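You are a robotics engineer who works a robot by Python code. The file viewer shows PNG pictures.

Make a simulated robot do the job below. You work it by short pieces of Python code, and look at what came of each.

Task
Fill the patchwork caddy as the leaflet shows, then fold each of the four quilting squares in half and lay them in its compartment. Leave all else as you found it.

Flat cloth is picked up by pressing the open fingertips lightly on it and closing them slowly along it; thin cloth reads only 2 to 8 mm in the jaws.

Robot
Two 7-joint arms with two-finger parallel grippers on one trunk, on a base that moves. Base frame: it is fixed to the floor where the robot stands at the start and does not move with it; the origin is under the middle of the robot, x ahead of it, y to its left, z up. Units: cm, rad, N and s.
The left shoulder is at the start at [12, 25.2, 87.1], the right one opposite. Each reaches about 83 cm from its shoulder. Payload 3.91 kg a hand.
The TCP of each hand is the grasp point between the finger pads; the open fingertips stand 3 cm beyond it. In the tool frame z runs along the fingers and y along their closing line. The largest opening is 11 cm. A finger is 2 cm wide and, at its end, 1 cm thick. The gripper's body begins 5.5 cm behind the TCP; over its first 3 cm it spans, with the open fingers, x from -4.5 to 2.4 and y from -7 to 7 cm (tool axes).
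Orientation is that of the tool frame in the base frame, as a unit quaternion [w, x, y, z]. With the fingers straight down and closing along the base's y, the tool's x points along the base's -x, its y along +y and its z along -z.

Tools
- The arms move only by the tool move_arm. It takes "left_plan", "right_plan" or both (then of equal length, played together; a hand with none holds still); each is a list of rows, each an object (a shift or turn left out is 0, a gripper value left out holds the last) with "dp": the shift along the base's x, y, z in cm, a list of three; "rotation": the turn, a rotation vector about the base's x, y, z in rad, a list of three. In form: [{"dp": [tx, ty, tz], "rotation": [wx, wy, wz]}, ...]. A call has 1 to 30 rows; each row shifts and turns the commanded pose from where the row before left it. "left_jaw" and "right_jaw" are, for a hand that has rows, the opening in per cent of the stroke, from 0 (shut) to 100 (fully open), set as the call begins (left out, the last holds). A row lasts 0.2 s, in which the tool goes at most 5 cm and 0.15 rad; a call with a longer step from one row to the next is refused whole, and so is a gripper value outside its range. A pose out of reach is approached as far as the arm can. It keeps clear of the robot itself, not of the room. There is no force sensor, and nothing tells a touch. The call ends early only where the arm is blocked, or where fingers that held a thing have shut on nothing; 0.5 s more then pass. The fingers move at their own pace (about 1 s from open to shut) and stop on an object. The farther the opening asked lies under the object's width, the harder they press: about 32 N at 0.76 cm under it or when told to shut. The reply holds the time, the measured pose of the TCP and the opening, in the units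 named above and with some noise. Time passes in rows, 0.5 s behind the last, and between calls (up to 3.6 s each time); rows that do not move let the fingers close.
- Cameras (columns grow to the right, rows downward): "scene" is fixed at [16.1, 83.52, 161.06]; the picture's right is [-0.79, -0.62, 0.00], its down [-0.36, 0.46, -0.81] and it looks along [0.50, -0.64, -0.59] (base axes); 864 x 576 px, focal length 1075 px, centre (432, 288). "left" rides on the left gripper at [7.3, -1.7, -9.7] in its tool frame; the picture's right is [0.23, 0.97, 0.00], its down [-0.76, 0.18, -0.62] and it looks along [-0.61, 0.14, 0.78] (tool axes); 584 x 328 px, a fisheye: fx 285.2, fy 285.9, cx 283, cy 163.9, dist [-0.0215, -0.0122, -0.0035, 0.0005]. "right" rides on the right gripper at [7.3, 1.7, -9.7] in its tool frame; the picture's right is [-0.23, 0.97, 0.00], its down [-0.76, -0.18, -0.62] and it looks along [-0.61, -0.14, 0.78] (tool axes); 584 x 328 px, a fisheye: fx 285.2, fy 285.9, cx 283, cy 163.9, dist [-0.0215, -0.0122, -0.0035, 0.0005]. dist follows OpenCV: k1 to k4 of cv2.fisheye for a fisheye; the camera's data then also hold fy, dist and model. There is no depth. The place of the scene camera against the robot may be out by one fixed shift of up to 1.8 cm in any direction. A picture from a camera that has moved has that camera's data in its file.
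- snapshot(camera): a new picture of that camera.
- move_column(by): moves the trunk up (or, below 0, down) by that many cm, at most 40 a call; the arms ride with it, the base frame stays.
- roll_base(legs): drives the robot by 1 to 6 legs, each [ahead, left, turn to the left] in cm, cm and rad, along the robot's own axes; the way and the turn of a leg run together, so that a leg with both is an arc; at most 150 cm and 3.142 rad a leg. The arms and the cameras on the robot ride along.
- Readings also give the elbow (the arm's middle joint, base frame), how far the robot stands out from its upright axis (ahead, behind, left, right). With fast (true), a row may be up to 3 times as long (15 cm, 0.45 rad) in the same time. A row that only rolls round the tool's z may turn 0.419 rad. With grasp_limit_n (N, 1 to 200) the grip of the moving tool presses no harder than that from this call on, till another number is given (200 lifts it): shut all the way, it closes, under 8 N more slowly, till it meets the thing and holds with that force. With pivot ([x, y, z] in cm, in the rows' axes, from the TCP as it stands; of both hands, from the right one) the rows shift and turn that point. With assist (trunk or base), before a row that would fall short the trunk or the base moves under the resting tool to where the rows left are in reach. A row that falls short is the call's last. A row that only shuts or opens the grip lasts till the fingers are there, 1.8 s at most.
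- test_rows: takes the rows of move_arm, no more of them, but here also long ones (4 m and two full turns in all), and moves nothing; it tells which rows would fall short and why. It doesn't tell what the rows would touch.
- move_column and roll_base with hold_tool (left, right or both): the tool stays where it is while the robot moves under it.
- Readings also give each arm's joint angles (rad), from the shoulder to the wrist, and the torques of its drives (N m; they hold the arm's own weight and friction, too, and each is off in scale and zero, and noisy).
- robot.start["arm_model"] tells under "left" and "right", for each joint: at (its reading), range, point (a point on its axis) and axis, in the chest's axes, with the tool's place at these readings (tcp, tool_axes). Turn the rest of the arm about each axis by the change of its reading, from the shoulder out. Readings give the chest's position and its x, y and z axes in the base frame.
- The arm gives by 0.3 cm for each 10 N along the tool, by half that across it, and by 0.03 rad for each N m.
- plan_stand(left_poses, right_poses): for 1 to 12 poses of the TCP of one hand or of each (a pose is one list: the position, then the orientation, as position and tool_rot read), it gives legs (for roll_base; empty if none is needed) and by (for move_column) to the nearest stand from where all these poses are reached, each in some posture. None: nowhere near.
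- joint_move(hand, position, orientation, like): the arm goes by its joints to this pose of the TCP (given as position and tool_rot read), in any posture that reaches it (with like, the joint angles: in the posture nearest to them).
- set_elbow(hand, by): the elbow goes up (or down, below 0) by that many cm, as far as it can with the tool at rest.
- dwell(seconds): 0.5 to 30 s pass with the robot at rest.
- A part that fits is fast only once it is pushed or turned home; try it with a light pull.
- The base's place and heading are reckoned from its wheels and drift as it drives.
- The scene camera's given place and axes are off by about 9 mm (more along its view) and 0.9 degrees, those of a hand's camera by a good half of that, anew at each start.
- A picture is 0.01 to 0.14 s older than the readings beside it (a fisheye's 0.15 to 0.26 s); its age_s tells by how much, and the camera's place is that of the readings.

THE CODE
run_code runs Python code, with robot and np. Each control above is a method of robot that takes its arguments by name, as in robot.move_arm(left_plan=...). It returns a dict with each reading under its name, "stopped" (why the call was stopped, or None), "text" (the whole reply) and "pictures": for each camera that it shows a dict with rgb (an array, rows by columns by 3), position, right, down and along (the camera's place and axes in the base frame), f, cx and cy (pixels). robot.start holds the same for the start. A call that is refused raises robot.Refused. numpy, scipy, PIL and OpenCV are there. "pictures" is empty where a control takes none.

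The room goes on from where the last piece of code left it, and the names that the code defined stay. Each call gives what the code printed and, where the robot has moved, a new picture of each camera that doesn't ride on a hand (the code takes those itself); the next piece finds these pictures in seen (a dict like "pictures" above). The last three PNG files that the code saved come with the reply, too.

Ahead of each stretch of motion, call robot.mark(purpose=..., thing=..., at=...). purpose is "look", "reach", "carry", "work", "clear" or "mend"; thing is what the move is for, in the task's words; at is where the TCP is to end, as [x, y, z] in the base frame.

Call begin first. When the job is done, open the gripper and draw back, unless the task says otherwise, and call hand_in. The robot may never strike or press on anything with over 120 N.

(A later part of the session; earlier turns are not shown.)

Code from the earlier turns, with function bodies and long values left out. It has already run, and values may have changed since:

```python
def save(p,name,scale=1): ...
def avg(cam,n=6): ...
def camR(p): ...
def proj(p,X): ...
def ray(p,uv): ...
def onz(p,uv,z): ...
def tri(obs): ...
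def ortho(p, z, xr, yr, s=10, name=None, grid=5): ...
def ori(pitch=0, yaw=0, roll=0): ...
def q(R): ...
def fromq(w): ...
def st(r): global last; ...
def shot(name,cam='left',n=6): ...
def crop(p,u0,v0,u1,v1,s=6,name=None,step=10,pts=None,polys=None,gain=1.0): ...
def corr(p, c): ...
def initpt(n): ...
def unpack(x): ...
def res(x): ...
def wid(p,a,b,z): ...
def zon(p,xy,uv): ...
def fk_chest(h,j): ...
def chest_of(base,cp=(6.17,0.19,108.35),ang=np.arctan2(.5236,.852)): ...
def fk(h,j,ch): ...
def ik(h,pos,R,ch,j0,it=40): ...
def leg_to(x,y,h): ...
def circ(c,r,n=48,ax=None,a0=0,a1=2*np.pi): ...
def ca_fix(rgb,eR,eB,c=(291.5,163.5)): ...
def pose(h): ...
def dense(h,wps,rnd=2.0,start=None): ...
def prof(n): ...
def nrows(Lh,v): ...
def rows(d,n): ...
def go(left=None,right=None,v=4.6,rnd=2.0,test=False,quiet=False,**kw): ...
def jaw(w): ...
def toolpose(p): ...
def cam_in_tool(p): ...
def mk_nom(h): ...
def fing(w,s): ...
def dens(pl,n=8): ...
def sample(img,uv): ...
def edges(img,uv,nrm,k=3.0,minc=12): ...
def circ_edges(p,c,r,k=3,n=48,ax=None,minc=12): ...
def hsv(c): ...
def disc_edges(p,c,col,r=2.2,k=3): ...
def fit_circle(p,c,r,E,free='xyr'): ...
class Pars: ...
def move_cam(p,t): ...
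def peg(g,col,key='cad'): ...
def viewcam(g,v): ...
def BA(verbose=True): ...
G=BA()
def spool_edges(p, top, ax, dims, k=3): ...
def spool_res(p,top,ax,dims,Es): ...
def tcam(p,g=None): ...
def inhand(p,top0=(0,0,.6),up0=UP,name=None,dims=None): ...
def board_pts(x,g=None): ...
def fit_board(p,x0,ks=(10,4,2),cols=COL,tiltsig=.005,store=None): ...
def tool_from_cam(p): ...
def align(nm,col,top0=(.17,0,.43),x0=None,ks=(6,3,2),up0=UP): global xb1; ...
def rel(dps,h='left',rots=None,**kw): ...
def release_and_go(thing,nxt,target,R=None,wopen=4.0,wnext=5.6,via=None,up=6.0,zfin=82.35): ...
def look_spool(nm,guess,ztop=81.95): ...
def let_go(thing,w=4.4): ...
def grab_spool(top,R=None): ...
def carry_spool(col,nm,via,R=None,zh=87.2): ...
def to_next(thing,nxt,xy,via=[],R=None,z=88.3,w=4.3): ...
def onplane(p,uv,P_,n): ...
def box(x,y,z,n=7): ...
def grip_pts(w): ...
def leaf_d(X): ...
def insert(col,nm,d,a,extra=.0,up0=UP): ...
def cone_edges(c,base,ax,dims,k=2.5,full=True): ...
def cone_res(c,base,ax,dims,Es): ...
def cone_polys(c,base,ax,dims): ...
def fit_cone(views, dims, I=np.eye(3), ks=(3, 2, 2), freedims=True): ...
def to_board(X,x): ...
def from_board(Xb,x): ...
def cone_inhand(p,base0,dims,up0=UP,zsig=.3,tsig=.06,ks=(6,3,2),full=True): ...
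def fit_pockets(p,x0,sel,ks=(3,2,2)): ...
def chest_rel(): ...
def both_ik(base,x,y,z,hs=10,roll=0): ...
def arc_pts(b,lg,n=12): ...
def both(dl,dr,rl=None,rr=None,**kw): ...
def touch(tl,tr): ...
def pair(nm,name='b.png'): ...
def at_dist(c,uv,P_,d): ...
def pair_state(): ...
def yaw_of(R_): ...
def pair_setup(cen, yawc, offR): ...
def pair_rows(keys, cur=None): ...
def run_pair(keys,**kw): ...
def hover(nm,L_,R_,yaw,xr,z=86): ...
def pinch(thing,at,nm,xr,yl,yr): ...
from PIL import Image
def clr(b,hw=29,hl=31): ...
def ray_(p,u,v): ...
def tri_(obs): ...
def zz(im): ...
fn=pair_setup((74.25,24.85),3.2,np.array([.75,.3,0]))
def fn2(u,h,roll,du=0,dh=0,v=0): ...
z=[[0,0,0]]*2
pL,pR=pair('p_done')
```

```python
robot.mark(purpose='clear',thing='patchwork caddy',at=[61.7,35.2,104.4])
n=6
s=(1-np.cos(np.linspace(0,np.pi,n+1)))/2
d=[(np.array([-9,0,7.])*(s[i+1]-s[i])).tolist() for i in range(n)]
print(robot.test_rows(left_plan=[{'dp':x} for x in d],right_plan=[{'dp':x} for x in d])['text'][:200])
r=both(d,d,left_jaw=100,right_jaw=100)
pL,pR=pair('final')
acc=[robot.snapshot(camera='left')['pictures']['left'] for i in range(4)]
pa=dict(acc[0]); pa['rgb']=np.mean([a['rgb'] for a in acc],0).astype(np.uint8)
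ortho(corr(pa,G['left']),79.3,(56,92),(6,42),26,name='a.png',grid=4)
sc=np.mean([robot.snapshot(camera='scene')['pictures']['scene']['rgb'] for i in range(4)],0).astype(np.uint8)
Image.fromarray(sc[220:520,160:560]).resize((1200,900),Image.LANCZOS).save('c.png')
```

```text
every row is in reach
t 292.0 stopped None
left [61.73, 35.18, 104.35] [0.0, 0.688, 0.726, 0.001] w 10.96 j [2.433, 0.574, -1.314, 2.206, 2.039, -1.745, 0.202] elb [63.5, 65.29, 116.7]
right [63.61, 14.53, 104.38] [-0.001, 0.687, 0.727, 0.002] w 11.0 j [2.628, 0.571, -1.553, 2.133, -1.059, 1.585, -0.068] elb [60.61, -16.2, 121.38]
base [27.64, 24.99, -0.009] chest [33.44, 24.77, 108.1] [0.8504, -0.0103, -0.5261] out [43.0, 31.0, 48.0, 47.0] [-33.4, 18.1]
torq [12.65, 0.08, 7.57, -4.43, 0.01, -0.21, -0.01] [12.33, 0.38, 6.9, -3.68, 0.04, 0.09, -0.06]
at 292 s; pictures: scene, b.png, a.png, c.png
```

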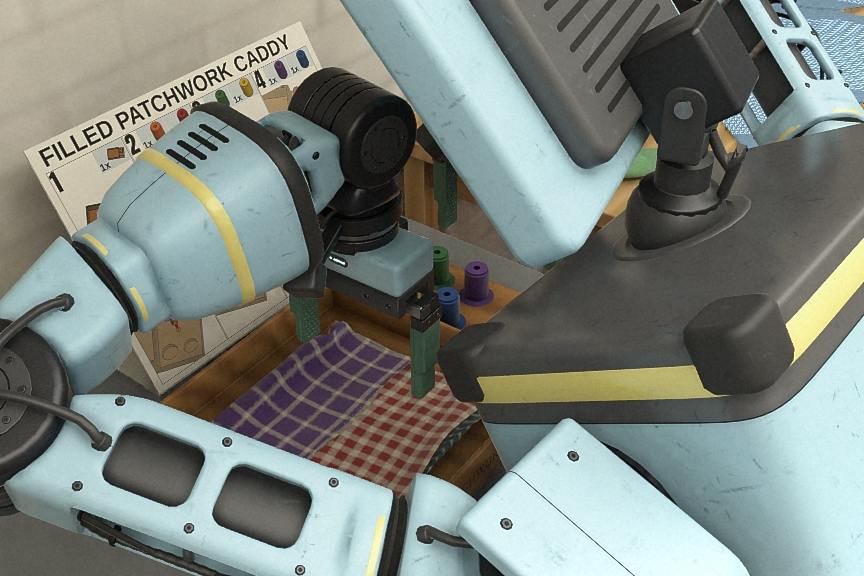

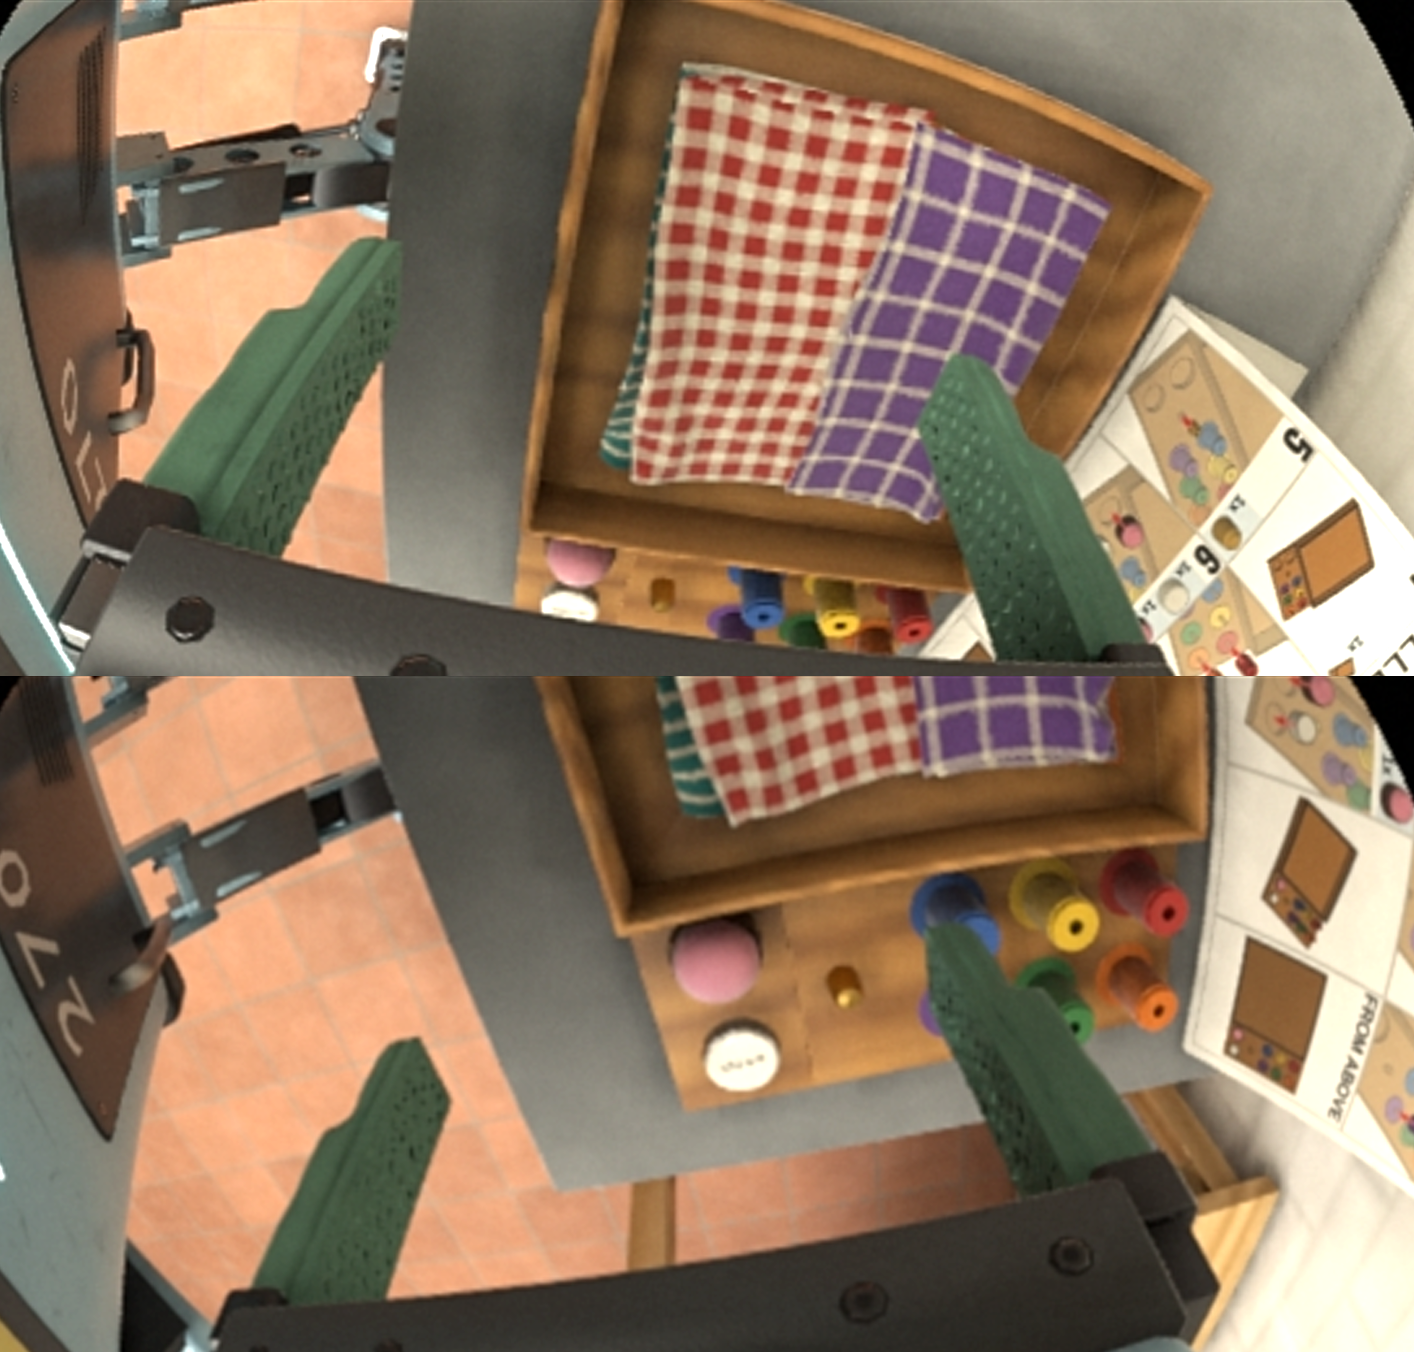

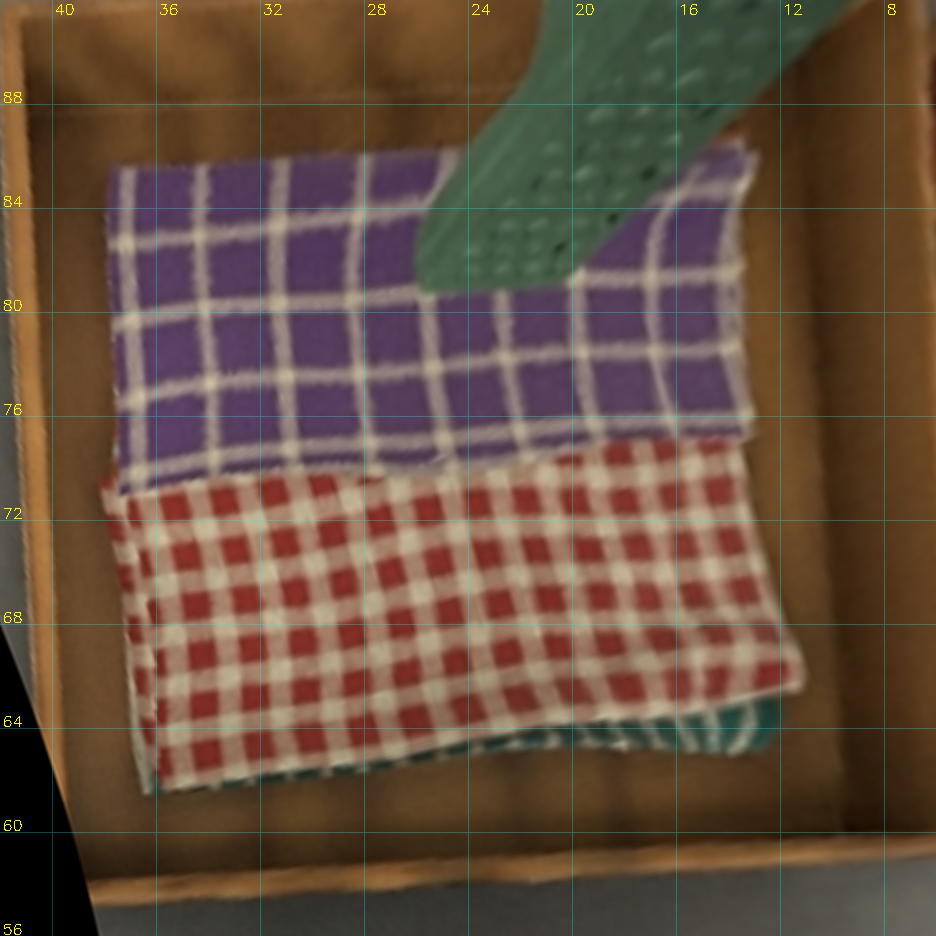

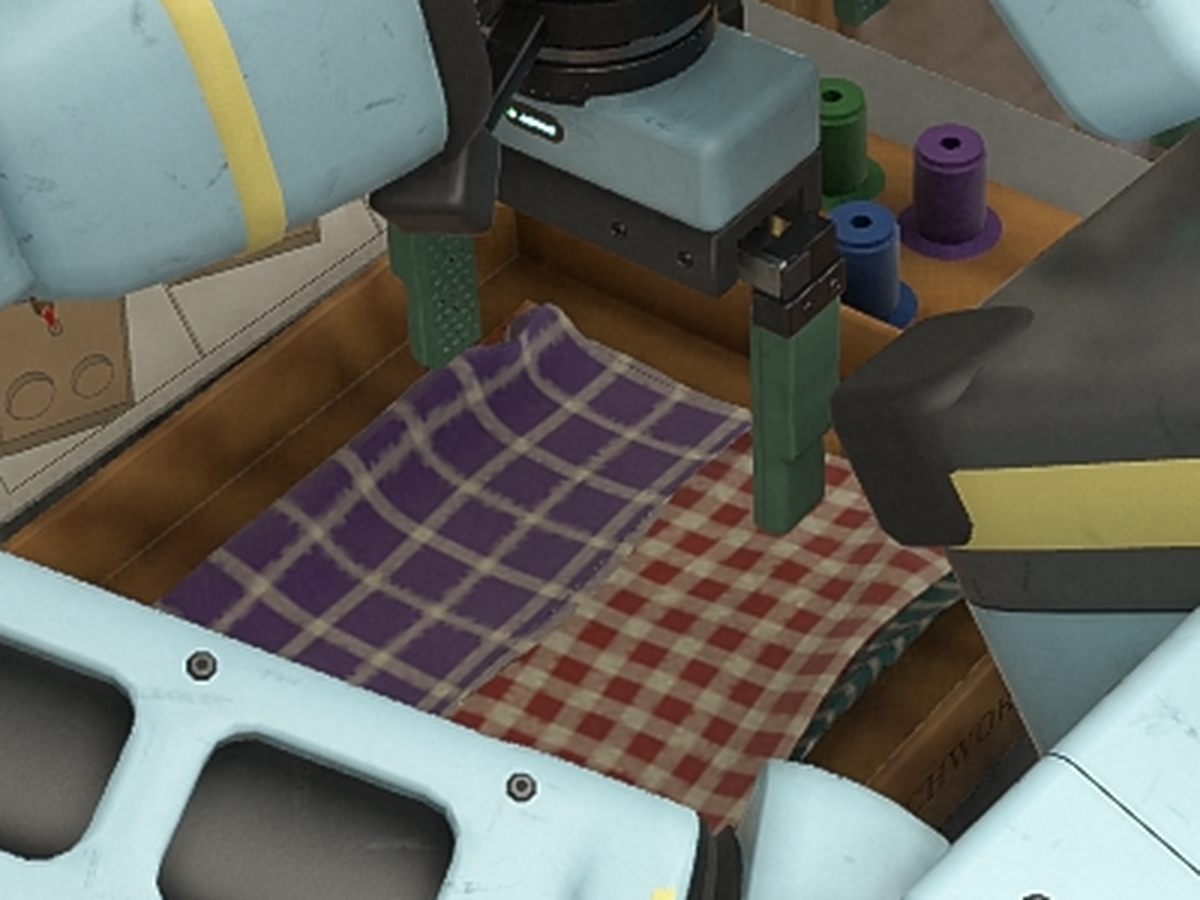

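Request:
hand_in()

```text
Handed in.
```

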